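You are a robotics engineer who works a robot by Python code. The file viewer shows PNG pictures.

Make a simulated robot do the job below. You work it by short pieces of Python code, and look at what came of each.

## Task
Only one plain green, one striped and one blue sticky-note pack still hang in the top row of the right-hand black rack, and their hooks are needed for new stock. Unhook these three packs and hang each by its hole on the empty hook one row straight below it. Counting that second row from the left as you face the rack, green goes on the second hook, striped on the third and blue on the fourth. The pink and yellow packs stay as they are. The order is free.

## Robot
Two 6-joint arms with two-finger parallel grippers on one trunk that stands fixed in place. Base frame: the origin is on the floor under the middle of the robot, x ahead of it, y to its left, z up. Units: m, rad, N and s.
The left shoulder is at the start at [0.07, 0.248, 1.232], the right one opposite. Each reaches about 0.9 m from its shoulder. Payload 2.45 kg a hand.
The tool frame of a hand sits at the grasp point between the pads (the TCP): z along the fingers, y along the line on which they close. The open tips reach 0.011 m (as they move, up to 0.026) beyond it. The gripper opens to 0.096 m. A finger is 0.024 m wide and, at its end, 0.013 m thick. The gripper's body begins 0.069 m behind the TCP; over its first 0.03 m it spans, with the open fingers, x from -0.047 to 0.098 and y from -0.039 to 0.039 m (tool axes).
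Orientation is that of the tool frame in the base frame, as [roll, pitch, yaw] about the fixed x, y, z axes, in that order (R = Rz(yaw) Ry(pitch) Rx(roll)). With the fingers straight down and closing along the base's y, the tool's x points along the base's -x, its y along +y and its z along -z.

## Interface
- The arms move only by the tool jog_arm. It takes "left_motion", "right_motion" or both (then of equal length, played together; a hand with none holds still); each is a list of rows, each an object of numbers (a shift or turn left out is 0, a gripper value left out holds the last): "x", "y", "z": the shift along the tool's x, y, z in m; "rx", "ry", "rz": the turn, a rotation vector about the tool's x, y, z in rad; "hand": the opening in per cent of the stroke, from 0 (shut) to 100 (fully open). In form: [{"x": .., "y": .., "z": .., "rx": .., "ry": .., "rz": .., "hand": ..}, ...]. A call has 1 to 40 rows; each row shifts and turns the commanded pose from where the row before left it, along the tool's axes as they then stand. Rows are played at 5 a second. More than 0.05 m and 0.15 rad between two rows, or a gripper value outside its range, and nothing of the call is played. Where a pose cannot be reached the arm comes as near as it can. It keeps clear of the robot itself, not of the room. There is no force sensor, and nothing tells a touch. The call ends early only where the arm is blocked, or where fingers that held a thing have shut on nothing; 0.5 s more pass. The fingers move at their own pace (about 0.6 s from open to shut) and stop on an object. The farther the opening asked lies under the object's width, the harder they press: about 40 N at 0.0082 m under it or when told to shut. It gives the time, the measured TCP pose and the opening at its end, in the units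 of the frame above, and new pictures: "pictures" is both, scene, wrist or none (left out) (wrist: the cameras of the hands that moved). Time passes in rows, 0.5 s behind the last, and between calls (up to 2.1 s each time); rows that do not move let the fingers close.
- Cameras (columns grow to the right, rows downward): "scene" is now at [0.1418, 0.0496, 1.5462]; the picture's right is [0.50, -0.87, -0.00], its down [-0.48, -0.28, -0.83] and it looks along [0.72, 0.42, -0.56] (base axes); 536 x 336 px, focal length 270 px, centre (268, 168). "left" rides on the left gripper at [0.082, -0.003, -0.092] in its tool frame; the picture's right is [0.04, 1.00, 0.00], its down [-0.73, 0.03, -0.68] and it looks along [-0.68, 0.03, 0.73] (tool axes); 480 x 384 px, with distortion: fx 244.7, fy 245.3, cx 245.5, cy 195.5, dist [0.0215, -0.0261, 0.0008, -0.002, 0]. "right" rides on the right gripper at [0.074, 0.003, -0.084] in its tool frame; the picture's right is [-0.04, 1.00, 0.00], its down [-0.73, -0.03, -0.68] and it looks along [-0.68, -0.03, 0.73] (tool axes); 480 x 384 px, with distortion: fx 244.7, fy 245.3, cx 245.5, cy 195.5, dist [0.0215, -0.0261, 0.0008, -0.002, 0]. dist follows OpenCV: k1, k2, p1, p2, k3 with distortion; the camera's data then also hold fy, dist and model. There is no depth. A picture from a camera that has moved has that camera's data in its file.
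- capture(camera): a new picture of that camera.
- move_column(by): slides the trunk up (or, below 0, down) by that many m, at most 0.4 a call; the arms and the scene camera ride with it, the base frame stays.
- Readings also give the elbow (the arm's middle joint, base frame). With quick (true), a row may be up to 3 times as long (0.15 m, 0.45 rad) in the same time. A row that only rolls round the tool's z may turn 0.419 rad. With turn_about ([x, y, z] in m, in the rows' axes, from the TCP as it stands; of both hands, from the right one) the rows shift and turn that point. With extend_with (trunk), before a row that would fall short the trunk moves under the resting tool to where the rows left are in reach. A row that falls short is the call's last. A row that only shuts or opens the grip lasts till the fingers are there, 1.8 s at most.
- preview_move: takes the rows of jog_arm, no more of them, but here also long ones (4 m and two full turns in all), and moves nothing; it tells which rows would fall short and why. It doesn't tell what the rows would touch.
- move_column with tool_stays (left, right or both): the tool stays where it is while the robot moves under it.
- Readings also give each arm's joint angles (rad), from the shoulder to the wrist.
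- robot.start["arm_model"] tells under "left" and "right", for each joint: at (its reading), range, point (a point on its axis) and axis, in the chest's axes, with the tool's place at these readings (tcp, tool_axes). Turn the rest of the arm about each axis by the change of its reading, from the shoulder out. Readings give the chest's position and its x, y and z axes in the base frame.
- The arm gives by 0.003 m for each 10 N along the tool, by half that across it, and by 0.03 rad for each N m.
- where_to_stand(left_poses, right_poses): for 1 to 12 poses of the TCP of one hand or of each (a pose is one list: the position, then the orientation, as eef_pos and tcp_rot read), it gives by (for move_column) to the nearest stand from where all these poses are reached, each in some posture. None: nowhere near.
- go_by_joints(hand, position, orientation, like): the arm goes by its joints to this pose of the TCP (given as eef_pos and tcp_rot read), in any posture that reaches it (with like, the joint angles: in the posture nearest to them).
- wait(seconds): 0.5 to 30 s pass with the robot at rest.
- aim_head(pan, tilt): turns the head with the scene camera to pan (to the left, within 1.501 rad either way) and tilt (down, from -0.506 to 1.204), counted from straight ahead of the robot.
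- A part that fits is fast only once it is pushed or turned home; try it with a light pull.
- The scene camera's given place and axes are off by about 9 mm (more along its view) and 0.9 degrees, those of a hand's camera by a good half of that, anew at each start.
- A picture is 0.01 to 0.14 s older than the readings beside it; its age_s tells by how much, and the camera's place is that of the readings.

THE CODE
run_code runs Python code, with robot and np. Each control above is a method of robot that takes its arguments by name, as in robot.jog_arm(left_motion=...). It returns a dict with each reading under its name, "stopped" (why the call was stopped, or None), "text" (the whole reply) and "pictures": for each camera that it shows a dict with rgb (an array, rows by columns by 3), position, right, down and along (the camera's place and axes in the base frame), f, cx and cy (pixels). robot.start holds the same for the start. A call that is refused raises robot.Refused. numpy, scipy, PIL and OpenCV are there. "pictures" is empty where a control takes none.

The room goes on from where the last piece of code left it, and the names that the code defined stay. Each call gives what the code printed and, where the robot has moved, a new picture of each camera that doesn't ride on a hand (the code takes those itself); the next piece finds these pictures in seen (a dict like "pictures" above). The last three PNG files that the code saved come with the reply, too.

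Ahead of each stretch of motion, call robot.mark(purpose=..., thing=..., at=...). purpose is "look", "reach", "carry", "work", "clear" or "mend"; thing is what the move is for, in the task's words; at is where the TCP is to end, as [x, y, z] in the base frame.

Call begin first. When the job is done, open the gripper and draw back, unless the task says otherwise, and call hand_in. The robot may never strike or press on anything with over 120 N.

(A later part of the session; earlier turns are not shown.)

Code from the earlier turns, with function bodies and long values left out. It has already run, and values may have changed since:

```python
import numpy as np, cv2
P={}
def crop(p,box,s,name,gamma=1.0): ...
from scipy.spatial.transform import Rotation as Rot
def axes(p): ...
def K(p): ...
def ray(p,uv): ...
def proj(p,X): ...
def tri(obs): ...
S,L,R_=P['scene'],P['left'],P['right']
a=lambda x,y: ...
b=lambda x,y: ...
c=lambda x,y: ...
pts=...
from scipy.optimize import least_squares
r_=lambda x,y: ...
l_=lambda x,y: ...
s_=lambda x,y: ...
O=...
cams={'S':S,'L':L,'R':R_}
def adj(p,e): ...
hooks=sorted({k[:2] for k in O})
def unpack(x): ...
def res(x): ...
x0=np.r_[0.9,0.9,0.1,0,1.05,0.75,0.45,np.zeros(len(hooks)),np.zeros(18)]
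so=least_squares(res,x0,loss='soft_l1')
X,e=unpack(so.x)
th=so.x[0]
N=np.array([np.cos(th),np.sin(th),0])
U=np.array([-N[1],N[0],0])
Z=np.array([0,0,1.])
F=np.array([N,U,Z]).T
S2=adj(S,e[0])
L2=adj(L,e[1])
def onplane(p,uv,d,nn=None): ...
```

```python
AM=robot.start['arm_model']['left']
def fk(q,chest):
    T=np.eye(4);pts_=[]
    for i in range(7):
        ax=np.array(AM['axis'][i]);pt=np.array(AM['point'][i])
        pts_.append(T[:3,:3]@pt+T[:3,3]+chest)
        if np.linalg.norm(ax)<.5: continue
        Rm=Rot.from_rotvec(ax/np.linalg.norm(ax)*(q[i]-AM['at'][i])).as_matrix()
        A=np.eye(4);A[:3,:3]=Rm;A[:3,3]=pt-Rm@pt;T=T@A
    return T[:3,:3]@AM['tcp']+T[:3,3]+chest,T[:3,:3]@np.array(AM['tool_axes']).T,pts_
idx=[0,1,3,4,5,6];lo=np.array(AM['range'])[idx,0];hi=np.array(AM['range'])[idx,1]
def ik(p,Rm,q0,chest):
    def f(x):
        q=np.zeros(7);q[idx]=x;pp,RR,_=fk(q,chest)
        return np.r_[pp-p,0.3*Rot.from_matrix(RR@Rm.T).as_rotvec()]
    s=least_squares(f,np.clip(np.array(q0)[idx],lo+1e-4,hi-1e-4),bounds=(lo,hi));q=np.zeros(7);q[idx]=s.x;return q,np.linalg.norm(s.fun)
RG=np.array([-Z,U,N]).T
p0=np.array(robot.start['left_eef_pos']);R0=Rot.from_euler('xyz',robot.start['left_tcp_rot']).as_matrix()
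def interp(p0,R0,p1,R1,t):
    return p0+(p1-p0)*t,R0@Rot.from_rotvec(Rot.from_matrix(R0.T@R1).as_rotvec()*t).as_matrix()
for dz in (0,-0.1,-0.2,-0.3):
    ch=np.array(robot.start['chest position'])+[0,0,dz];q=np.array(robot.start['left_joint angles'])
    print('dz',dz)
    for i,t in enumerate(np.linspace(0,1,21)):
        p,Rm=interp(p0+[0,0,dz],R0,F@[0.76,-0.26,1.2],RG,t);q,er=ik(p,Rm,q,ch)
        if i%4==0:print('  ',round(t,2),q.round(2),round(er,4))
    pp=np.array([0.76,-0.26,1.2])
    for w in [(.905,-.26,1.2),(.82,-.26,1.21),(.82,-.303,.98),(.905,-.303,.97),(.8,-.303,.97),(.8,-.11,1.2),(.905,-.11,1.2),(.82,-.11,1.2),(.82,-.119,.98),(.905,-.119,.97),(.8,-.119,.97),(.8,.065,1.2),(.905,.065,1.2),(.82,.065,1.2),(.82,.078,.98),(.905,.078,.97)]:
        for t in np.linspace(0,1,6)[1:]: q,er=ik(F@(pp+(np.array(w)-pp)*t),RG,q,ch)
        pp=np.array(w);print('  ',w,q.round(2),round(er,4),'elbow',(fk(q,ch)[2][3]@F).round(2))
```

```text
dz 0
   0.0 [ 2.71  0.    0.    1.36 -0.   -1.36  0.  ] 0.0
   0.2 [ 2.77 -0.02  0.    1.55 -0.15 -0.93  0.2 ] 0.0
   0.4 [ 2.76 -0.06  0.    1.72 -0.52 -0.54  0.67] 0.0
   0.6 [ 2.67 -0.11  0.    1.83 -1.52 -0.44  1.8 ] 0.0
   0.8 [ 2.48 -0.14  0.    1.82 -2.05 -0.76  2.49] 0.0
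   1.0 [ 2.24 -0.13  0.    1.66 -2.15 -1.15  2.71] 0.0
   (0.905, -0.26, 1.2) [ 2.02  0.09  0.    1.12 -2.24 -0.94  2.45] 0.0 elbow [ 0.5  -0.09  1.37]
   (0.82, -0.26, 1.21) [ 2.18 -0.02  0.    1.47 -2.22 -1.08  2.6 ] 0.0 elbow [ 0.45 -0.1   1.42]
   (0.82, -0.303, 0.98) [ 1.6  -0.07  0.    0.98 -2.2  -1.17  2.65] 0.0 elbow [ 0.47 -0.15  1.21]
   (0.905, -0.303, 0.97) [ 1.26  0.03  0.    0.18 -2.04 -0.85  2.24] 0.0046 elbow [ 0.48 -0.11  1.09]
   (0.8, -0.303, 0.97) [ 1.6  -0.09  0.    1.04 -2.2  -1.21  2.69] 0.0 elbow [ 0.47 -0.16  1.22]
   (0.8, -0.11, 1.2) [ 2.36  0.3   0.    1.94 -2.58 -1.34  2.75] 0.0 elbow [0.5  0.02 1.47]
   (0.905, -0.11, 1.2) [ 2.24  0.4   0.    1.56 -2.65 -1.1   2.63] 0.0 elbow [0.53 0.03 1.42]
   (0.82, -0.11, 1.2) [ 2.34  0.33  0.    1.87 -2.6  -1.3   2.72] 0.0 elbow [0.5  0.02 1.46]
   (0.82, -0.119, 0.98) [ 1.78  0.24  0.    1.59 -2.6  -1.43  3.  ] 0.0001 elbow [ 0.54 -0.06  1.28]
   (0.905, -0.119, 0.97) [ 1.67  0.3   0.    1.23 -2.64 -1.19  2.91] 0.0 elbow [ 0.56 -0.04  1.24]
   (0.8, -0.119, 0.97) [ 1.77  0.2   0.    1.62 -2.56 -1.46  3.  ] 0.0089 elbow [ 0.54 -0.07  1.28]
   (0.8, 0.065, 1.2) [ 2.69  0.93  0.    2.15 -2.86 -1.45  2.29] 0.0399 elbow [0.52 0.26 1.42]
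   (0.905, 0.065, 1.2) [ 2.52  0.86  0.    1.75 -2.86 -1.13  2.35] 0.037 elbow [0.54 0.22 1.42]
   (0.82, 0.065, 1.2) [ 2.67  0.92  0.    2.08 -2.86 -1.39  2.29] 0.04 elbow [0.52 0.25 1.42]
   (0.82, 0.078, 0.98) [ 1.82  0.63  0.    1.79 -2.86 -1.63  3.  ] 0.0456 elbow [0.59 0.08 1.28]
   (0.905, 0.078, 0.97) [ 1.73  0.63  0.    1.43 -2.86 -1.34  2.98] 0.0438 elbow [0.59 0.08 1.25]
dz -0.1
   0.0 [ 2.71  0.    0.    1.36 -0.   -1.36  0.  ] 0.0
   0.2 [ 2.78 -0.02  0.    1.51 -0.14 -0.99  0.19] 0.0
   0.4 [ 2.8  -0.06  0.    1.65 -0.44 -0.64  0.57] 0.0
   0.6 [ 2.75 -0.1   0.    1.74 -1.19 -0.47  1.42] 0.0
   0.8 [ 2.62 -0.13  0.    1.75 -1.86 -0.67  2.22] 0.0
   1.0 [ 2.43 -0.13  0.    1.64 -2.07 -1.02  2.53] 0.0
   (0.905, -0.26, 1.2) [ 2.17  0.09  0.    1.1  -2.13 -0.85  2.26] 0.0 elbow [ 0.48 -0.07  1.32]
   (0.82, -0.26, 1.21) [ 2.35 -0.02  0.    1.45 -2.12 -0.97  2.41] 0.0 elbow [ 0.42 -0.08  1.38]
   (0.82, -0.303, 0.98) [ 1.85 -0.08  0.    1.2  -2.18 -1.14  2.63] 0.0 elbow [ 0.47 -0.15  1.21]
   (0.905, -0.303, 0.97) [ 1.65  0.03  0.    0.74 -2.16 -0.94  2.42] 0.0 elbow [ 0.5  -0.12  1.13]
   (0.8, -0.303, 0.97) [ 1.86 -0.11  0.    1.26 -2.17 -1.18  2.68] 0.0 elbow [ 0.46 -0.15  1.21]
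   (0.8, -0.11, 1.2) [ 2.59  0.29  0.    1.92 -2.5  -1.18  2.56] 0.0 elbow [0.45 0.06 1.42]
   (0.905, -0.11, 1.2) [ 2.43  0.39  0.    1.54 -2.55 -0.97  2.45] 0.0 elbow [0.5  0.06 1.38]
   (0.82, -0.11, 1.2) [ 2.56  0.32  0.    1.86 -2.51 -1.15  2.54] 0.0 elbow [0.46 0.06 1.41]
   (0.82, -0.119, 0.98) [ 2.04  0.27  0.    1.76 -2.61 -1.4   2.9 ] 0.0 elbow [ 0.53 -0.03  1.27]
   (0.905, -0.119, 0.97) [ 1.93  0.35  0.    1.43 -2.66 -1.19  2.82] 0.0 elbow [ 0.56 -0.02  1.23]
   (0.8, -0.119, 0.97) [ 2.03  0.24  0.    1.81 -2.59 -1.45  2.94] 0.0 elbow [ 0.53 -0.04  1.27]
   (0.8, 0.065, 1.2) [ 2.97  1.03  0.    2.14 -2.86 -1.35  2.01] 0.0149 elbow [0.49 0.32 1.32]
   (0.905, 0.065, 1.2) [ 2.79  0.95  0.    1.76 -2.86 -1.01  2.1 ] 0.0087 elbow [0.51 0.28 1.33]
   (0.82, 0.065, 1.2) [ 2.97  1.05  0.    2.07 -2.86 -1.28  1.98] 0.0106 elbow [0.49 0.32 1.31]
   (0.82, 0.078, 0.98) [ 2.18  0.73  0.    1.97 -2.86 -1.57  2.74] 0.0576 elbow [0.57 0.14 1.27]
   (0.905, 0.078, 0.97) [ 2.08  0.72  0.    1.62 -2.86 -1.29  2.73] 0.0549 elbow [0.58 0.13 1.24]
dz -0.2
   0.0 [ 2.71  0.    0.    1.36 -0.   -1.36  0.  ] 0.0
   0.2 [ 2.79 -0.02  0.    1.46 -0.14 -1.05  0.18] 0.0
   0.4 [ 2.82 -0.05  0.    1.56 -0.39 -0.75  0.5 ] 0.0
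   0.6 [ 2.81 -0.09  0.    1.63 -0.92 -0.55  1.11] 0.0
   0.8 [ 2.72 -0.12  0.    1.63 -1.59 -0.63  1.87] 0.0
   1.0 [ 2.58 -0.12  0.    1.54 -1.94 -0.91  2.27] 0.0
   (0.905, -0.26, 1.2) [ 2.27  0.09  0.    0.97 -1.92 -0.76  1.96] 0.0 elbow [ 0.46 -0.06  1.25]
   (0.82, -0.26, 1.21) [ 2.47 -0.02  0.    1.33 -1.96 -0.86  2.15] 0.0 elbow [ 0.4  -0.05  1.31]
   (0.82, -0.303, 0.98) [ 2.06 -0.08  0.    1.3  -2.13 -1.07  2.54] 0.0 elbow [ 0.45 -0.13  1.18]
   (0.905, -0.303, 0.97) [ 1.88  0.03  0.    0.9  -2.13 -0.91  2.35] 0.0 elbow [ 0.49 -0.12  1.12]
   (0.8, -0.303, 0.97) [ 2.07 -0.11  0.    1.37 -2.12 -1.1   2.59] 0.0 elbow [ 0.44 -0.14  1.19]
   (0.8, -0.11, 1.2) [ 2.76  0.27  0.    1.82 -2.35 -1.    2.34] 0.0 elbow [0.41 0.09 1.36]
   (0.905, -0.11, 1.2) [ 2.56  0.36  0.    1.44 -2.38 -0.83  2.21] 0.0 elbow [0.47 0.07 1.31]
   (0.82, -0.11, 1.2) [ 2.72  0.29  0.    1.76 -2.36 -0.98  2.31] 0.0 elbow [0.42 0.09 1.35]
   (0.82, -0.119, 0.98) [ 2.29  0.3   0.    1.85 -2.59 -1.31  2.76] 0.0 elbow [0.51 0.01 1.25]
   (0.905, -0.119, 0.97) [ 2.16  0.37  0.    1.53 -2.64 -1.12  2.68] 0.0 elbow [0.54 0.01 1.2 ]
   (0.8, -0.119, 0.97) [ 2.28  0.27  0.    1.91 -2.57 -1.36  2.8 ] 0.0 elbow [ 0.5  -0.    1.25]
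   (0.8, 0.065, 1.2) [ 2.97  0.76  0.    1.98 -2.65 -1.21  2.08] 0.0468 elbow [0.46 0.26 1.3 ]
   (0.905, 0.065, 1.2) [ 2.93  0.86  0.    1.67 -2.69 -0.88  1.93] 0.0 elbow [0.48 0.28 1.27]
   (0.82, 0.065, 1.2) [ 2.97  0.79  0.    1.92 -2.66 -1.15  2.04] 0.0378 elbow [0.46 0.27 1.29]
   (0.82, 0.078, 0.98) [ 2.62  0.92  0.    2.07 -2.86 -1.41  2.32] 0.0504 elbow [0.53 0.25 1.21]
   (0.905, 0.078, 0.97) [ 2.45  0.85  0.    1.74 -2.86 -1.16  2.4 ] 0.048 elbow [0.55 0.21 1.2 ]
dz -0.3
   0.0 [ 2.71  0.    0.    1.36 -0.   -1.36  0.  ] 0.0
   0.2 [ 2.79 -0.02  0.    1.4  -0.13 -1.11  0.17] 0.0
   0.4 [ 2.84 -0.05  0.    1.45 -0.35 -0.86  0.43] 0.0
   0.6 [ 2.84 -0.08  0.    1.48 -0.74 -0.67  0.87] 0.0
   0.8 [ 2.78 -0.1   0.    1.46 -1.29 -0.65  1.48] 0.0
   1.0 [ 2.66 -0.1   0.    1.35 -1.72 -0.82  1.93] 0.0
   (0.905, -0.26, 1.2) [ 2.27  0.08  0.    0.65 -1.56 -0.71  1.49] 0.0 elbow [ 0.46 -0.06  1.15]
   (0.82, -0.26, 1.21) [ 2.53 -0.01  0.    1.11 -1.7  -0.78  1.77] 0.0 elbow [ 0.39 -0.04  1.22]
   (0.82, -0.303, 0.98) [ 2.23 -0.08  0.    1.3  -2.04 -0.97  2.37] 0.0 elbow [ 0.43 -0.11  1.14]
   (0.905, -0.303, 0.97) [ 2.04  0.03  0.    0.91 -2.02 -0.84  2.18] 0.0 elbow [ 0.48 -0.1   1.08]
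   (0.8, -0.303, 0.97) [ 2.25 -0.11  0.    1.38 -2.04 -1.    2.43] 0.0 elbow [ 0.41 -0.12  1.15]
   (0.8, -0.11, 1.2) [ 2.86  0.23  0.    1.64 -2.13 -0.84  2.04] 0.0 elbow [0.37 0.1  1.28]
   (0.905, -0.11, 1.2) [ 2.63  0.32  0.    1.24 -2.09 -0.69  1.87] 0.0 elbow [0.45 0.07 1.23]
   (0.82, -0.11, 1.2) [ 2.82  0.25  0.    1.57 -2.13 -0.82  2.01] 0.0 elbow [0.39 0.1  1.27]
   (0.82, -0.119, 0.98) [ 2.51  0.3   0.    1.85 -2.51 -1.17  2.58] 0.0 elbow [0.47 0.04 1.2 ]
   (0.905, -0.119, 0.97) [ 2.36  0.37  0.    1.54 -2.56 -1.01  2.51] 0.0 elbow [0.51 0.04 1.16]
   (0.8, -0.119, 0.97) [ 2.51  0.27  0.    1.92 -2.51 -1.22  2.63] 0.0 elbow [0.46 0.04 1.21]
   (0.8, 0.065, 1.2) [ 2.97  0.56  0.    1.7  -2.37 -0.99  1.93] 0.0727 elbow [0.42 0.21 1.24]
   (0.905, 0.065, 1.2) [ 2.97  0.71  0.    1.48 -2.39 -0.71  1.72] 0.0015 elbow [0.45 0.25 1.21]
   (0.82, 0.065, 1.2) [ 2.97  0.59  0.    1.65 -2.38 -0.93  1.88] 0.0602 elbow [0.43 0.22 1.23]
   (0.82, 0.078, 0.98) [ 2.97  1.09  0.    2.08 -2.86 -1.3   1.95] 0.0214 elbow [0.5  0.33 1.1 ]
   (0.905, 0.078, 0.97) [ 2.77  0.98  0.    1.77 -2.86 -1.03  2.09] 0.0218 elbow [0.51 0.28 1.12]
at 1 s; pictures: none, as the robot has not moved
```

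```python
W=[(.905,-.26,1.2),(.81,-.26,1.21),(.81,-.303,.98),(.905,-.303,.97),(.79,-.303,.97),(.79,-.11,1.2),(.905,-.11,1.2),(.81,-.119,.98),(.905,-.119,.97),(.79,-.119,.97),(.79,.065,1.2),(.905,.065,1.2),(.81,.065,1.21),(.81,.078,.98),(.905,.078,.97),(.76,.078,.97)]
for dz in (-0.05,-0.08,-0.12):
    ch=np.array(robot.start['chest position'])+[0,0,dz]
    q,er=ik(F@[0.76,-0.26,1.2],RG,[2.3,-.1,0,1.6,1,1.1,-.4],ch);print(dz,q,er)
    for w in W:
        q,er=ik(F@w,RG,q,ch);print('  ',w,q.round(2),round(er,4),'elbow',(fk(q,ch)[2][3]@F).round(2))
eul=lambda Rm:Rot.from_matrix(Rm).as_euler('xyz')
import warnings;warnings.filterwarnings('ignore')
print(eul(RG))
print(robot.where_to_stand(left_poses=[list(map(float,np.r_[F@W[i],eul(RG)])) for i in (0,1,3,4,5,6,8,10,11,13,14,15)])['text'])
ch=np.array(robot.start['chest position'])+[0,0,-0.07]
q0=np.array(robot.start['left_joint angles']);q1,_=ik(F@[0.76,-0.26,1.2],RG,[2.3,-.1,0,1.6,1,1.1,-.4],ch)
for t in np.linspace(0,1,11):
    p,Rm,_=fk(q0+(q1-q0)*t,ch);print(round(t,1),p@F,'z',Rm[:,2]@F,'cam',(p+Rm@[.082,0,-.092])@F,(Rm@[-.68,.03,.73])@F)
```

```text
-0.05 [ 2.3418 -0.1309  0.      1.6598  1.0219  1.0883 -0.5092] 8.690604880693119e-08
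   (0.905, -0.26, 1.2) [ 2.1   0.1   0.    1.12  0.95  0.89 -0.78] 0.0 elbow [ 0.49 -0.08  1.35]
   (0.81, -0.26, 1.21) [ 2.29 -0.03  0.    1.5   0.98  1.04 -0.61] 0.0 elbow [ 0.43 -0.09  1.41]
   (0.81, -0.303, 0.98) [ 1.75 -0.09  0.    1.15  0.95  1.18 -0.47] 0.0 elbow [ 0.47 -0.15  1.22]
   (0.905, -0.303, 0.97) [ 1.5   0.03  0.    0.56  1.    0.93 -0.75] 0.0 elbow [ 0.5  -0.12  1.13]
   (0.79, -0.303, 0.97) [ 1.75 -0.12  0.    1.2   0.96  1.22 -0.43] 0.0 elbow [ 0.46 -0.16  1.22]
   (0.79, -0.11, 1.2) [ 2.49  0.28  0.    1.97  0.61  1.28 -0.47] 0.0 elbow [0.47 0.04 1.45]
   (0.905, -0.11, 1.2) [ 2.34  0.4   0.    1.56  0.54  1.04 -0.6 ] 0.0 elbow [0.52 0.05 1.4 ]
   (0.81, -0.119, 0.98) [ 1.92  0.24  0.    1.72  0.54  1.45 -0.17] 0.0 elbow [ 0.54 -0.05  1.28]
   (0.905, -0.119, 0.97) [ 1.8   0.33  0.    1.34  0.48  1.2  -0.27] 0.0 elbow [ 0.56 -0.03  1.24]
   (0.79, -0.119, 0.97) [ 1.9   0.21  0.    1.76  0.57  1.49 -0.13] 0.0 elbow [ 0.53 -0.06  1.27]
   (0.79, 0.065, 1.2) [ 2.97  1.25  0.    2.21  0.11  1.42 -1.24] 0.0019 elbow [0.51 0.35 1.3 ]
   (0.905, 0.065, 1.2) [ 2.69  1.    0.    1.79  0.13  1.08 -0.93] 0.0 elbow [0.52 0.28 1.35]
   (0.81, 0.065, 1.21) [ 2.96  1.21  0.    2.14  0.13  1.35 -1.22] 0.0 elbow [0.5  0.35 1.31]
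   (0.81, 0.078, 0.98) [ 2.09  0.93  0.    1.97 -0.09  1.6  -0.42] 0.0 elbow [0.58 0.2  1.27]
   (0.905, 0.078, 0.97) [ 1.97  0.84  0.    1.6  -0.03  1.32 -0.29] 0.0 elbow [0.59 0.16 1.25]
   (0.76, 0.078, 0.97) [ 2.04  0.92  0.    2.11 -0.09  1.77 -0.39] 0.0 elbow [0.59 0.19 1.26]
-0.08 [ 2.397  -0.13    0.      1.6515  1.0482  1.0501 -0.5669] 4.578182536585154e-13
   (0.905, -0.26, 1.2) [ 2.15  0.09  0.    1.11  0.98  0.87 -0.84] 0.0 elbow [ 0.48 -0.07  1.33]
   (0.81, -0.26, 1.21) [ 2.34 -0.03  0.    1.49  1.01  1.   -0.67] 0.0 elbow [ 0.42 -0.08  1.39]
   (0.81, -0.303, 0.98) [ 1.82 -0.09  0.    1.21  0.96  1.17 -0.48] 0.0 elbow [ 0.46 -0.15  1.22]
   (0.905, -0.303, 0.97) [ 1.6   0.03  0.    0.68  0.98  0.94 -0.73] 0.0 elbow [ 0.5  -0.12  1.13]
   (0.79, -0.303, 0.97) [ 1.82 -0.12  0.    1.26  0.97  1.21 -0.44] 0.0 elbow [ 0.46 -0.16  1.22]
   (0.79, -0.11, 1.2) [ 2.56  0.28  0.    1.96  0.63  1.23 -0.52] 0.0 elbow [0.46 0.05 1.44]
   (0.905, -0.11, 1.2) [ 2.39  0.4   0.    1.55  0.57  1.   -0.66] 0.0 elbow [0.51 0.05 1.39]
   (0.81, -0.119, 0.98) [ 1.99  0.25  0.    1.76  0.54  1.43 -0.2 ] 0.0 elbow [ 0.53 -0.04  1.28]
   (0.905, -0.119, 0.97) [ 1.88  0.34  0.    1.4   0.48  1.19 -0.3 ] 0.0 elbow [ 0.56 -0.02  1.23]
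   (0.79, -0.119, 0.97) [ 1.98  0.22  0.    1.81  0.56  1.48 -0.16] 0.0 elbow [ 0.53 -0.05  1.27]
   (0.79, 0.065, 1.2) [ 2.97  1.12  0.    2.19  0.2   1.4  -1.17] 0.0102 elbow [0.5  0.33 1.31]
   (0.905, 0.065, 1.2) [ 2.76  0.99  0.    1.78  0.19  1.04 -0.99] 0.0 elbow [0.52 0.28 1.33]
   (0.81, 0.065, 1.21) [ 2.97  1.1   0.    2.12  0.21  1.33 -1.17] 0.0079 elbow [0.5  0.33 1.31]
   (0.81, 0.078, 0.98) [ 2.22  1.01  0.    2.02 -0.12  1.56 -0.54] 0.0 elbow [0.57 0.24 1.25]
   (0.905, 0.078, 0.97) [ 2.07  0.88  0.    1.65 -0.05  1.3  -0.37] 0.0 elbow [0.58 0.18 1.24]
   (0.76, 0.078, 0.97) [ 2.18  1.01  0.    2.16 -0.14  1.73 -0.53] 0.0 elbow [0.57 0.23 1.24]
-0.12 [ 2.4645 -0.1276  0.      1.6286  1.0906  0.9994 -0.6543] 3.2221772940644386e-09
   (0.905, -0.26, 1.2) [ 2.2   0.09  0.    1.08  1.05  0.83 -0.93] 0.0 elbow [ 0.48 -0.07  1.31]
   (0.81, -0.26, 1.21) [ 2.4  -0.03  0.    1.47  1.05  0.96 -0.76] 0.0 elbow [ 0.41 -0.07  1.37]
   (0.81, -0.303, 0.98) [ 1.91 -0.09  0.    1.27  0.98  1.14 -0.5 ] 0.0 elbow [ 0.46 -0.15  1.21]
   (0.905, -0.303, 0.97) [ 1.7   0.03  0.    0.78  0.98  0.94 -0.73] 0.0 elbow [ 0.5  -0.12  1.13]
   (0.79, -0.303, 0.97) [ 1.91 -0.12  0.    1.32  0.99  1.18 -0.46] 0.0 elbow [ 0.45 -0.16  1.21]
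   (0.79, -0.11, 1.2) [ 2.64  0.28  0.    1.94  0.68  1.16 -0.61] 0.0 elbow [0.44 0.06 1.42]
   (0.905, -0.11, 1.2) [ 2.46  0.39  0.    1.53  0.62  0.94 -0.74] 0.0 elbow [0.5  0.06 1.36]
   (0.81, -0.119, 0.98) [ 2.1   0.27  0.    1.82  0.54  1.41 -0.25] 0.0 elbow [ 0.53 -0.03  1.27]
   (0.905, -0.119, 0.97) [ 1.98  0.35  0.    1.45  0.48  1.18 -0.35] 0.0 elbow [ 0.55 -0.01  1.23]
   (0.79, -0.119, 0.97) [ 2.08  0.23  0.    1.87  0.56  1.46 -0.21] 0.0 elbow [ 0.52 -0.04  1.27]
   (0.79, 0.065, 1.2) [ 2.97  0.98  0.    2.15  0.3   1.37 -1.1 ] 0.023 elbow [0.49 0.31 1.31]
   (0.905, 0.065, 1.2) [ 2.83  0.96  0.    1.76  0.27  0.99 -1.07] 0.0 elbow [0.5  0.28 1.31]
   (0.81, 0.065, 1.21) [ 2.97  0.97  0.    2.07  0.32  1.29 -1.12] 0.0201 elbow [0.48 0.31 1.32]
   (0.81, 0.078, 0.98) [ 2.4   1.12  0.    2.07 -0.13  1.5  -0.73] 0.0 elbow [0.55 0.28 1.21]
   (0.905, 0.078, 0.97) [ 2.22  0.94  0.    1.71 -0.06  1.26 -0.5 ] 0.0 elbow [0.57 0.21 1.22]
   (0.76, 0.078, 0.97) [ 2.38  1.16  0.    2.22 -0.18  1.66 -0.76] 0.0 elbow [0.55 0.29 1.2 ]
[-0.7678  1.5708  0.    ]
by: None
0.0 [ 0.5734 -0.2104  1.2555] z [ 0.0048 -0.0046 -1.    ] cam [ 0.514  -0.153   1.3469] [ 0.5136 -0.4541 -0.7254]
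0.1 [ 0.5902 -0.2587  1.2336] z [ 0.0756 -0.1878 -0.9793] cam [ 0.5263 -0.1845  1.3084] [ 0.5495 -0.5882 -0.5902]
0.2 [ 0.6091 -0.3016  1.2189] z [ 0.1605 -0.3508 -0.9226] cam [ 0.539  -0.2166  1.2741] [ 0.5974 -0.6733 -0.4313]
0.3 [ 0.6308 -0.3364  1.2101] z [ 0.2638 -0.4804 -0.8365] cam [ 0.5531 -0.247   1.2443] [ 0.6563 -0.7054 -0.2607]
0.4 [ 0.6553 -0.3607  1.2056] z [ 0.3856 -0.5652 -0.7294] cam [ 0.5694 -0.2733  1.2186] [ 0.7205 -0.685  -0.0893]
0.5 [ 0.6818 -0.373   1.2036] z [ 0.521  -0.5971 -0.6099] cam [ 0.5879 -0.2935  1.1964] [ 0.7813 -0.6167  0.0743]
0.6 [ 0.7083 -0.3722  1.2028] z [ 0.6607 -0.5724 -0.4857] cam [ 0.6078 -0.3056  1.1771] [ 0.8284 -0.5096  0.2244]
0.7 [ 0.7321 -0.3588  1.2021] z [ 0.7921 -0.4916 -0.3617] cam [ 0.6279 -0.3084  1.1597] [ 0.8521 -0.376   0.3589]
0.8 [ 0.7504 -0.3339  1.2012] z [ 0.9011 -0.3611 -0.2402] cam [ 0.6462 -0.3012  1.1441] [ 0.8451 -0.2308  0.4782]
0.9 [ 0.7605 -0.2998  1.2003] z [ 0.974  -0.1919 -0.1206] cam [ 0.6603 -0.2847  1.1301] [ 0.8041 -0.0903  0.5844]
1.0 [ 0.76 -0.26  1.2 ] z [ 1. -0. -0.] cam [ 0.668 -0.26   1.118] [0.73 0.03 0.68]
at 1 s; pictures: scene
```

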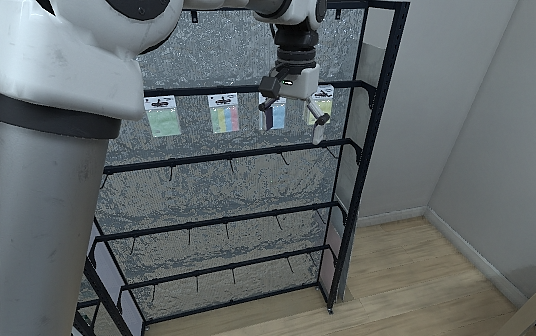

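```python
pose=lambda w,Rm=None:list(map(float,np.r_[F@np.array(w),eul(RG if Rm is None else Rm)]))
for w in W: print(w,robot.where_to_stand(left_poses=[pose(w)])['text'])
for g in ((0,1,2,3,4),(5,6,7,8,9),(10,11,12,13,14,15)): print(g,robot.where_to_stand(left_poses=[pose(W[i]) for i in g])['text'])
```

```text
(0.905, -0.26, 1.2) by: 0.0
(0.81, -0.26, 1.21) by: 0.0
(0.81, -0.303, 0.98) by: -0.2
(0.905, -0.303, 0.97) by: -0.2
(0.79, -0.303, 0.97) by: -0.2
(0.79, -0.11, 1.2) by: 0.0
(0.905, -0.11, 1.2) by: 0.0
(0.81, -0.119, 0.98) by: 0.0
(0.905, -0.119, 0.97) by: -0.2
(0.79, -0.119, 0.97) by: 0.0
(0.79, 0.065, 1.2) by: 0.0
(0.905, 0.065, 1.2) by: 0.0
(0.81, 0.065, 1.21) by: 0.0
(0.81, 0.078, 0.98) by: 0.0
(0.905, 0.078, 0.97) by: 0.0
(0.76, 0.078, 0.97) by: 0.0
(0, 1, 2, 3, 4) by: -0.2
(5, 6, 7, 8, 9) by: -0.1
(10, 11, 12, 13, 14, 15) by: 0.0
at 1 s; pictures: scene
```

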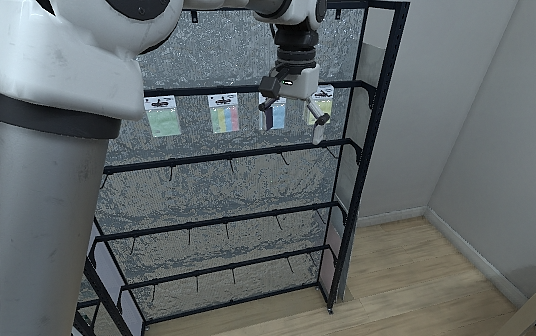

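```python
ch=np.array(robot.start['chest position'])
q1,er=ik(F@[0.795,0.065,1.2],RG,[2.7,1,0,2.1,.1,1.4,-1],ch);print(q1,er)
for t in np.linspace(0,1,11):
    p,Rm,pt=fk(q0+(q1-q0)*t,ch);print(round(t,1),p@F,'z',Rm[:,2]@F,'cam',(p+Rm@[.082,0,-.092])@F,(Rm@[-.68,.03,.73])@F,'elb',pt[3]@F)
print('posts');
for uv in [(330.5,313)]: print(onplane(S2,uv,0,Z)@F)
for uv in [s_(308,797),s_(989,636)]: print(onplane(S2,uv,0,Z)@F)
for uv in [s_(75,550),s_(230,820),(402,5)]: print(onplane(S2,uv,0.84)@F)
```

```text
[ 2.8048  1.2477  0.      2.1914 -0.0025  1.4438 -1.1108] 9.5977216112106e-09
0.0 [ 0.5734 -0.2104  1.3255] z [ 0.0048 -0.0046 -1.    ] cam [ 0.514  -0.153   1.4169] [ 0.5136 -0.4541 -0.7254] elb [0.3487 0.0065 1.566 ]
0.1 [ 0.6225 -0.2106  1.3063] z [ 0.0825 -0.2212 -0.9718] cam [ 0.5597 -0.1323  1.3779] [ 0.5408 -0.6211 -0.564 ] elb [0.3787 0.0426 1.5646]
0.2 [ 0.6679 -0.2073  1.292 ] z [ 0.1793 -0.4098 -0.8944] cam [ 0.6003 -0.1158  1.3394] [ 0.5772 -0.7266 -0.3676] elb [0.4066 0.0797 1.5577]
0.3 [ 0.7091 -0.1984  1.2818] z [ 0.294  -0.5553 -0.7779] cam [ 0.6361 -0.1015  1.3033] [ 0.6189 -0.7672 -0.1568] elb [0.432  0.1171 1.5456]
0.4 [ 0.7456 -0.1822  1.2743] z [ 0.4227 -0.6461 -0.6355] cam [ 0.667  -0.0874  1.2703] [ 0.6605 -0.7467  0.0497] elb [0.4546 0.1543 1.5283]
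0.5 [ 0.7763 -0.1578  1.2678] z [ 0.5585 -0.6751 -0.4821] cam [ 0.6927 -0.0714  1.2408] [ 0.6971 -0.6739  0.2369] elb [0.4742 0.1905 1.5061]
0.6 [ 0.7999 -0.125   1.2606] z [ 0.6923 -0.6403 -0.3328] cam [ 0.7122 -0.052   1.2141] [ 0.7247 -0.5616  0.3945] elb [0.4904 0.2253 1.4793]
0.7 [ 0.815  -0.0845  1.251 ] z [ 0.8138 -0.5453 -0.2011] cam [ 0.7243 -0.0282  1.1892] [ 0.7411 -0.4235  0.5173] elb [0.503  0.2579 1.4484]
0.8 [ 0.8199 -0.0378  1.2379] z [ 0.9121 -0.3983 -0.0978] cam [ 0.7278 -0.0001  1.1653] [ 0.7463 -0.2724  0.6042] elb [0.512  0.2879 1.4137]
0.9 [0.8136 0.0129 1.2209] z [ 0.9769 -0.2114 -0.03  ] cam [0.721  0.0316 1.1417] [ 0.7417 -0.1189  0.6572] elb [0.5171 0.3148 1.3759]
1.0 [0.795 0.065 1.2  ] z [1. 0. 0.] cam [0.703 0.065 1.118] [0.73 0.03 0.68] elb [0.5184 0.338  1.3354]
posts
[ 0.8362 -0.603   0.    ]
[0.9811 0.4012 0.    ]
[ 0.9912 -0.585   0.    ]
[0.84   0.4063 0.7284]
[0.84   0.4095 0.2447]
[ 0.84   -0.5842  1.504 ]
at 1 s; pictures: none, as the robot has not moved
```

```python
def Rp(pitch,yaw=0): return Rot.from_rotvec(Z*yaw).as_matrix()@Rot.from_rotvec(U*pitch).as_matrix()@RG
RA=Rp(np.radians(42));pA=F@[0.71,-0.09,1.22]
qA,er=ik(pA,RA,[2.7,.4,0,2.0,1.2,0.7,-1],ch);print(qA,er)
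for t in np.linspace(0,1,11):
    p,Rm,pt=fk(q0+(qA-q0)*t,ch);print(round(t,1),p@F,'z',Rm[:,2]@F,'elb',pt[3]@F)
q=qA
for t in np.linspace(0,1,11):
    p,Rm=interp(pA,RA,F@[0.795,0.065,1.2],RG,t);q,er=ik(p,Rm,q,ch);print(q.round(2),round(er,4))
```

```text
[ 2.7788  0.2854  0.      2.0278  1.4464  0.6734 -1.1515] 2.173544484279645e-10
0.0 [ 0.5734 -0.2104  1.3255] z [ 0.0048 -0.0046 -1.    ] elb [0.3487 0.0065 1.566 ]
0.1 [ 0.5785 -0.2423  1.3122] z [ 0.0015 -0.2179 -0.976 ] elb [0.355  0.0153 1.5667]
0.2 [ 0.5881 -0.2693  1.307 ] z [ 0.028  -0.4078 -0.9127] elb [0.3613 0.0242 1.567 ]
0.3 [ 0.6037 -0.2882  1.3068] z [ 0.0922 -0.5579 -0.8248] elb [0.3674 0.0332 1.5671]
0.4 [ 0.6253 -0.2961  1.3081] z [ 0.1935 -0.6551 -0.7304] elb [0.3734 0.0422 1.5669]
0.5 [ 0.6511 -0.2912  1.3072] z [ 0.323  -0.69   -0.6478] elb [0.3793 0.0513 1.5664]
0.6 [ 0.6778 -0.2728  1.3012] z [ 0.4647 -0.6591 -0.5914] elb [0.3851 0.0604 1.5656]
0.7 [ 0.7012 -0.2414  1.2886] z [ 0.5977 -0.5645 -0.5693] elb [0.3908 0.0695 1.5645]
0.8 [ 0.7167 -0.1986  1.2694] z [ 0.7002 -0.414  -0.5817] elb [0.3964 0.0787 1.5631]
0.9 [ 0.7205 -0.147   1.2454] z [ 0.753  -0.2204 -0.6201] elb [0.4019 0.0879 1.5615]
1.0 [ 0.71 -0.09  1.22] z [ 0.7432  0.     -0.6691] elb [0.4073 0.0971 1.5595]
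[ 2.78  0.29  0.    2.03  1.45  0.67 -1.15] 0.0
[ 2.78  0.34  0.    2.07  1.25  0.74 -1.02] 0.0
[ 2.78  0.41  0.    2.12  1.08  0.83 -0.92] 0.0
[ 2.78  0.49  0.    2.15  0.94  0.93 -0.86] 0.0
[ 2.77  0.57  0.    2.18  0.8   1.04 -0.83] 0.0
[ 2.77  0.66  0.    2.2   0.68  1.14 -0.82] 0.0
[ 2.77  0.76  0.    2.22  0.55  1.24 -0.84] 0.0
[ 2.76  0.87  0.    2.23  0.42  1.32 -0.88] 0.0
[ 2.77  0.98  0.    2.22  0.29  1.39 -0.94] 0.0
[ 2.78  1.11  0.    2.21  0.15  1.43 -1.01] 0.0
[ 2.8   1.25  0.    2.19 -0.    1.44 -1.11] 0.0
at 1 s; pictures: none, as the robot has not moved
```

```python
CT=R0.T@(L['position']-p0);CR=R0.T@axes(L);print(CT,CR)
def vcam(p,Rm):
    q=dict(L);q['position']=p+Rm@CT;q['right'],q['down'],q['along']=(Rm@CR).T;return q
tips=np.array([F@w for w in [(.84,.065,1.285),(.84,-.11,1.285),(.84,-.26,1.285),(.84,.078,1.05),(.84,-.119,1.05),(.84,-.303,1.05)]])
for w,pi_,ya in [((.70,-.09,1.23),40,-10),((.70,-.09,1.22),35,-18),((.70,-.07,1.2),35,-15),((.70,-.07,1.2),40,-15),((.72,-.07,1.2),30,-20)]:
    RA=Rp(np.radians(pi_),np.radians(ya));pA=F@w
    qA,er=ik(pA,RA,[2.7,.4,0,2.0,1.2,0.7,-1],ch)
    path=np.array([fk(q0+(qA-q0)*t,ch)[0]@F for t in np.linspace(0,1,21)])
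    print(w,pi_,ya,qA.round(2),round(er,4),'len',np.linalg.norm(np.diff(path,axis=0),axis=1).sum().round(3),path.min(0),path.max(0));print('   ',proj(vcam(pA,RA),tips).round().tolist())
```

```text
[ 0.0797 -0.0025 -0.0924] [[ 0.0388 -0.7334 -0.6787]
 [ 0.9992  0.0273  0.0276]
 [-0.0017 -0.6792  0.7339]]
(0.7, -0.09, 1.23) 40 -10 [ 2.85  0.36  0.    2.11  1.25  0.63 -1.16] 0.0 len 0.334 [ 0.5734 -0.277   1.23  ] [ 0.7062 -0.09    1.3255]
    [[420.0, 247.0], [244.0, 236.0], [117.0, 229.0], [446.0, 2.0], [242.0, 12.0], [85.0, 24.0]]
(0.7, -0.09, 1.22) 35 -18 [ 2.86  0.47  0.    2.19  0.9   0.66 -1.01] 0.0 len 0.29 [ 0.5734 -0.253   1.22  ] [ 0.7021 -0.09    1.3255]
    [[451.0, 255.0], [262.0, 234.0], [146.0, 221.0], [494.0, -21.0], [262.0, -0.0], [111.0, 24.0]]
(0.7, -0.07, 1.2) 35 -15 [ 2.84  0.54  0.    2.23  0.85  0.76 -0.97] 0.0 len 0.311 [ 0.5734 -0.2477  1.2   ] [ 0.7053 -0.07    1.3255]
    [[411.0, 269.0], [237.0, 249.0], [123.0, 236.0], [457.0, 6.0], [235.0, 24.0], [85.0, 39.0]]
(0.7, -0.07, 1.2) 40 -15 [ 2.86  0.53  0.    2.19  1.03  0.68 -1.13] 0.0 len 0.323 [ 0.5734 -0.2545  1.2   ] [ 0.7073 -0.07    1.3255]
    [[416.0, 281.0], [237.0, 262.0], [121.0, 250.0], [445.0, 24.0], [235.0, 44.0], [92.0, 59.0]]
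(0.72, -0.07, 1.2) 30 -20 [ 2.83  0.66  0.    2.22  0.64  0.79 -0.98] 0.0 len 0.305 [ 0.5734 -0.2349  1.2   ] [ 0.7232 -0.07    1.3255]
    [[435.0, 275.0], [243.0, 243.0], [131.0, 224.0], [502.0, -29.0], [241.0, -9.0], [85.0, 17.0]]
at 1 s; pictures: none, as the robot has not moved
```

```python
LOG=[];ST={}
def upd(r):
    if 'left_eef_pos' in r:
        ST['p']=np.array(r['left_eef_pos']);ST['R']=Rot.from_euler('xyz',r['left_tcp_rot']).as_matrix();ST['q']=np.array(r['left_joint angles']);ST['gap']=r['left_finger_gap'];ST['ch']=np.array(r['chest position'])
        print('t',r.get('clock'),'stopped',r['stopped'],'tcp',ST['p']@F,'rot(N,U,Z)',Rot.from_matrix(ST['R']@RG.T).as_rotvec()@F,'gap',ST['gap'],'q',ST['q'],'chest',ST['ch'])
def snap(name,s=2,g=0.75):
    r=robot.capture(camera='left');upd(r);p=r['pictures']['left'];p['tp']=ST['p'].copy();p['tR']=ST['R'].copy();p['q']=ST['q'].copy();P[name]=p
    crop(p,(0,0,480,384),s,name+'.png',g);return p
fl=lambda v:[float(x) for x in v]
RA=Rp(np.radians(36),np.radians(-14));pA=F@[.70,-.06,1.19]
qA,er=ik(pA,RA,[2.7,.4,0,2.0,1.2,0.7,-1],ch);print(qA,er)
robot.mark(purpose='reach',thing='green sticky-note pack',at=fl(F@[.905,.065,1.2]))
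r=robot.go_by_joints(hand='left',position=fl(pA),orientation=fl(eul(RA)),like=fl(qA));upd(r);print(r['text'])
snap('A');
```

```text
[ 2.8411  0.5803  0.      2.2458  0.8534  0.7879 -0.9925] 1.2790966798152902e-10
t 4.5 stopped None tcp [ 0.6996 -0.0599  1.1902] rot(N,U,Z) [ 0.0746  0.6279 -0.2357] gap 0.0959 q [ 2.861  0.578  0.     2.26   0.862  0.792 -0.993] chest [0.0039 0.0008 1.2318]
clock: 4.5
left_eef_pos: [0.5449, 0.4428, 1.1902]
left_tcp_rot: [-3.138, 0.94, -2.614]
left_finger_gap: 0.0959
left_joint angles: [2.861, 0.578, 0.0, 2.26, 0.862, 0.792, -0.993]
left_elbow: [0.1857, 0.4541, 1.5249]
right_eef_pos: [0.5636, -0.2468, 1.3222]
right_tcp_rot: [-3.14, -0.002, -3.142]
right_finger_gap: 0.096
right_joint angles: [2.733, 0.0, 0.0, 1.367, 0.0, -1.365, 0.0]
right_elbow: [0.2466, -0.247, 1.5634]
trunk travel left (down, up): [-0.716, 0.124]
chest position: [0.0039, 0.0008, 1.2318]
chest axes: [[1.0, 0.0, -0.0031], [0.0, 1.0, -0.0008], [0.0031, 0.0008, 1.0]]
head pan, tilt: [0.522, 0.586]
at 5 s; pictures: scene, A.png
```

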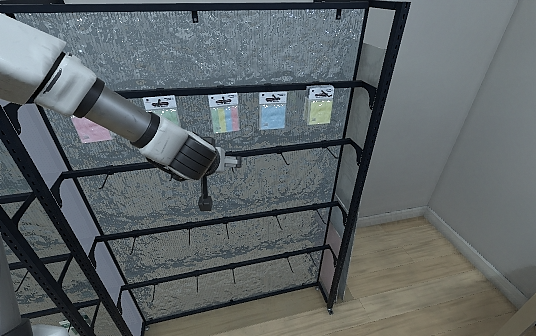

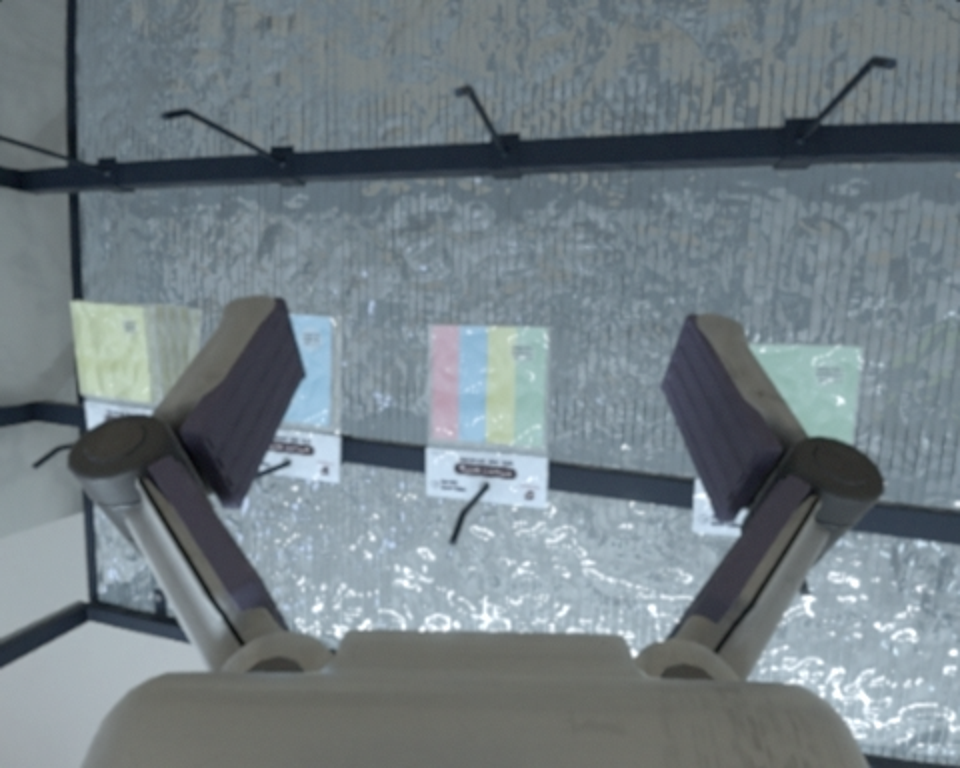

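```python
P['S1']=seen['scene']
def snapavg(name,n=4,s=2,g=0.75):
    ims=[]
    for i in range(n):
        r=robot.capture(camera='left');ims.append(r['pictures']['left']['rgb'].astype(float))
    upd(r);p=r['pictures']['left'];p['rgb']=np.mean(ims,0).round().astype(np.uint8);p['tp']=ST['p'].copy();p['tR']=ST['R'].copy();p['q']=ST['q'].copy();P[name]=p
    crop(p,(0,0,480,384),s,name+'.png',g);return p
crop(P['A'],(195,150,295,280),8,'a.png')
crop(P['A'],(70,30,280,100),6,'b.png')
crop(P['A'],(370,15,470,95),10,'c.png')
```

```text
at 5 s; pictures: a.png, b.png, c.png
```

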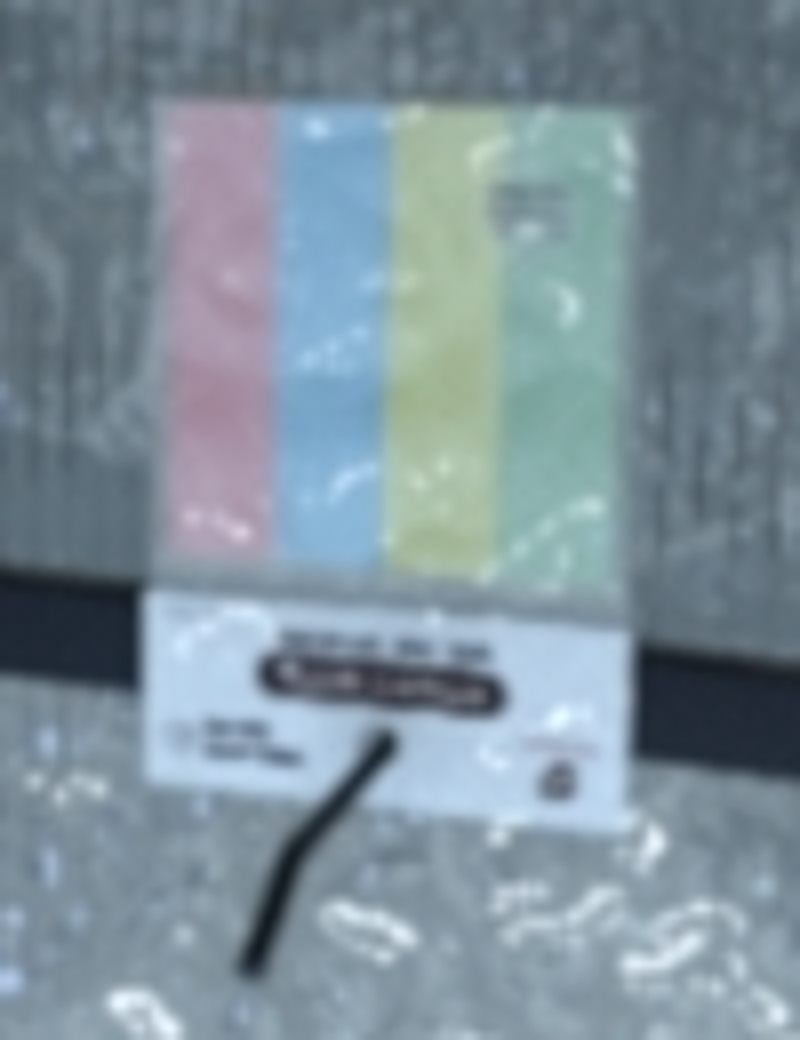

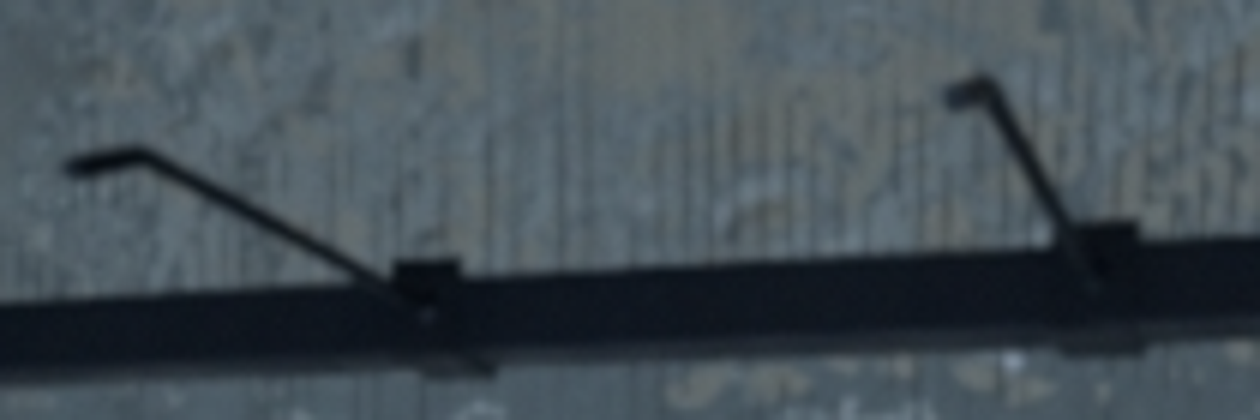

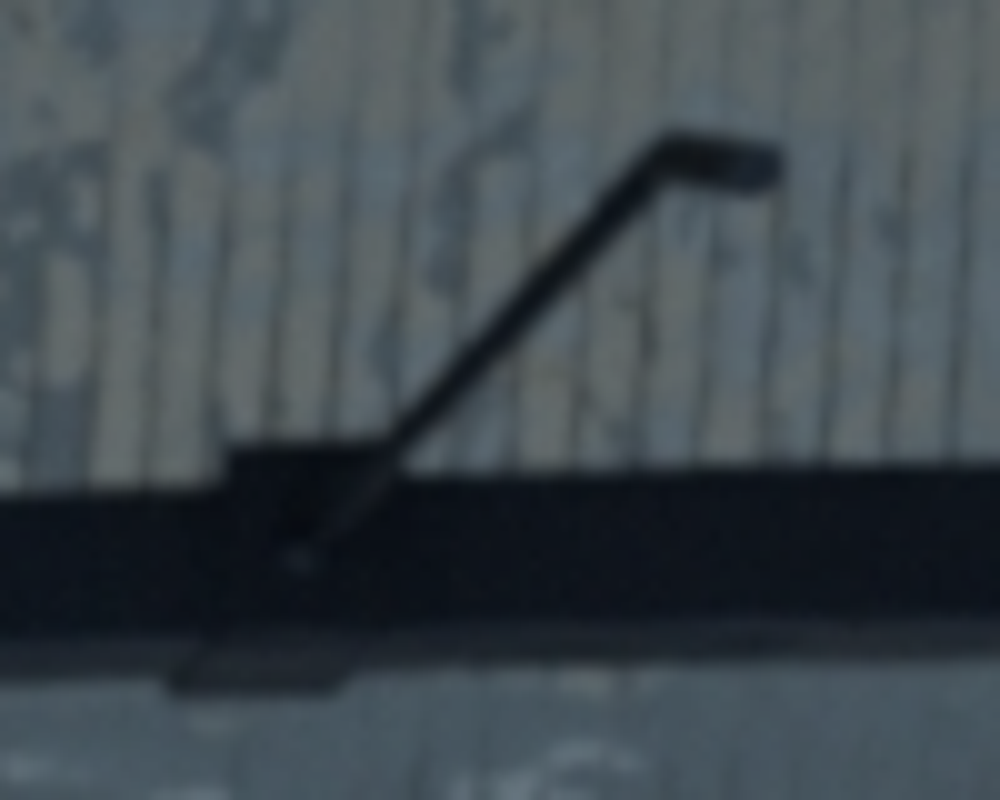

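```python
crop(P['S1'],(200,78,345,140),9,'a.png')
crop(P['A'],(0,135,190,265),6,'b.png')
crop(P['A'],(335,160,445,305),7,'c.png')
```

```text
at 5 s; pictures: a.png, b.png, c.png
```

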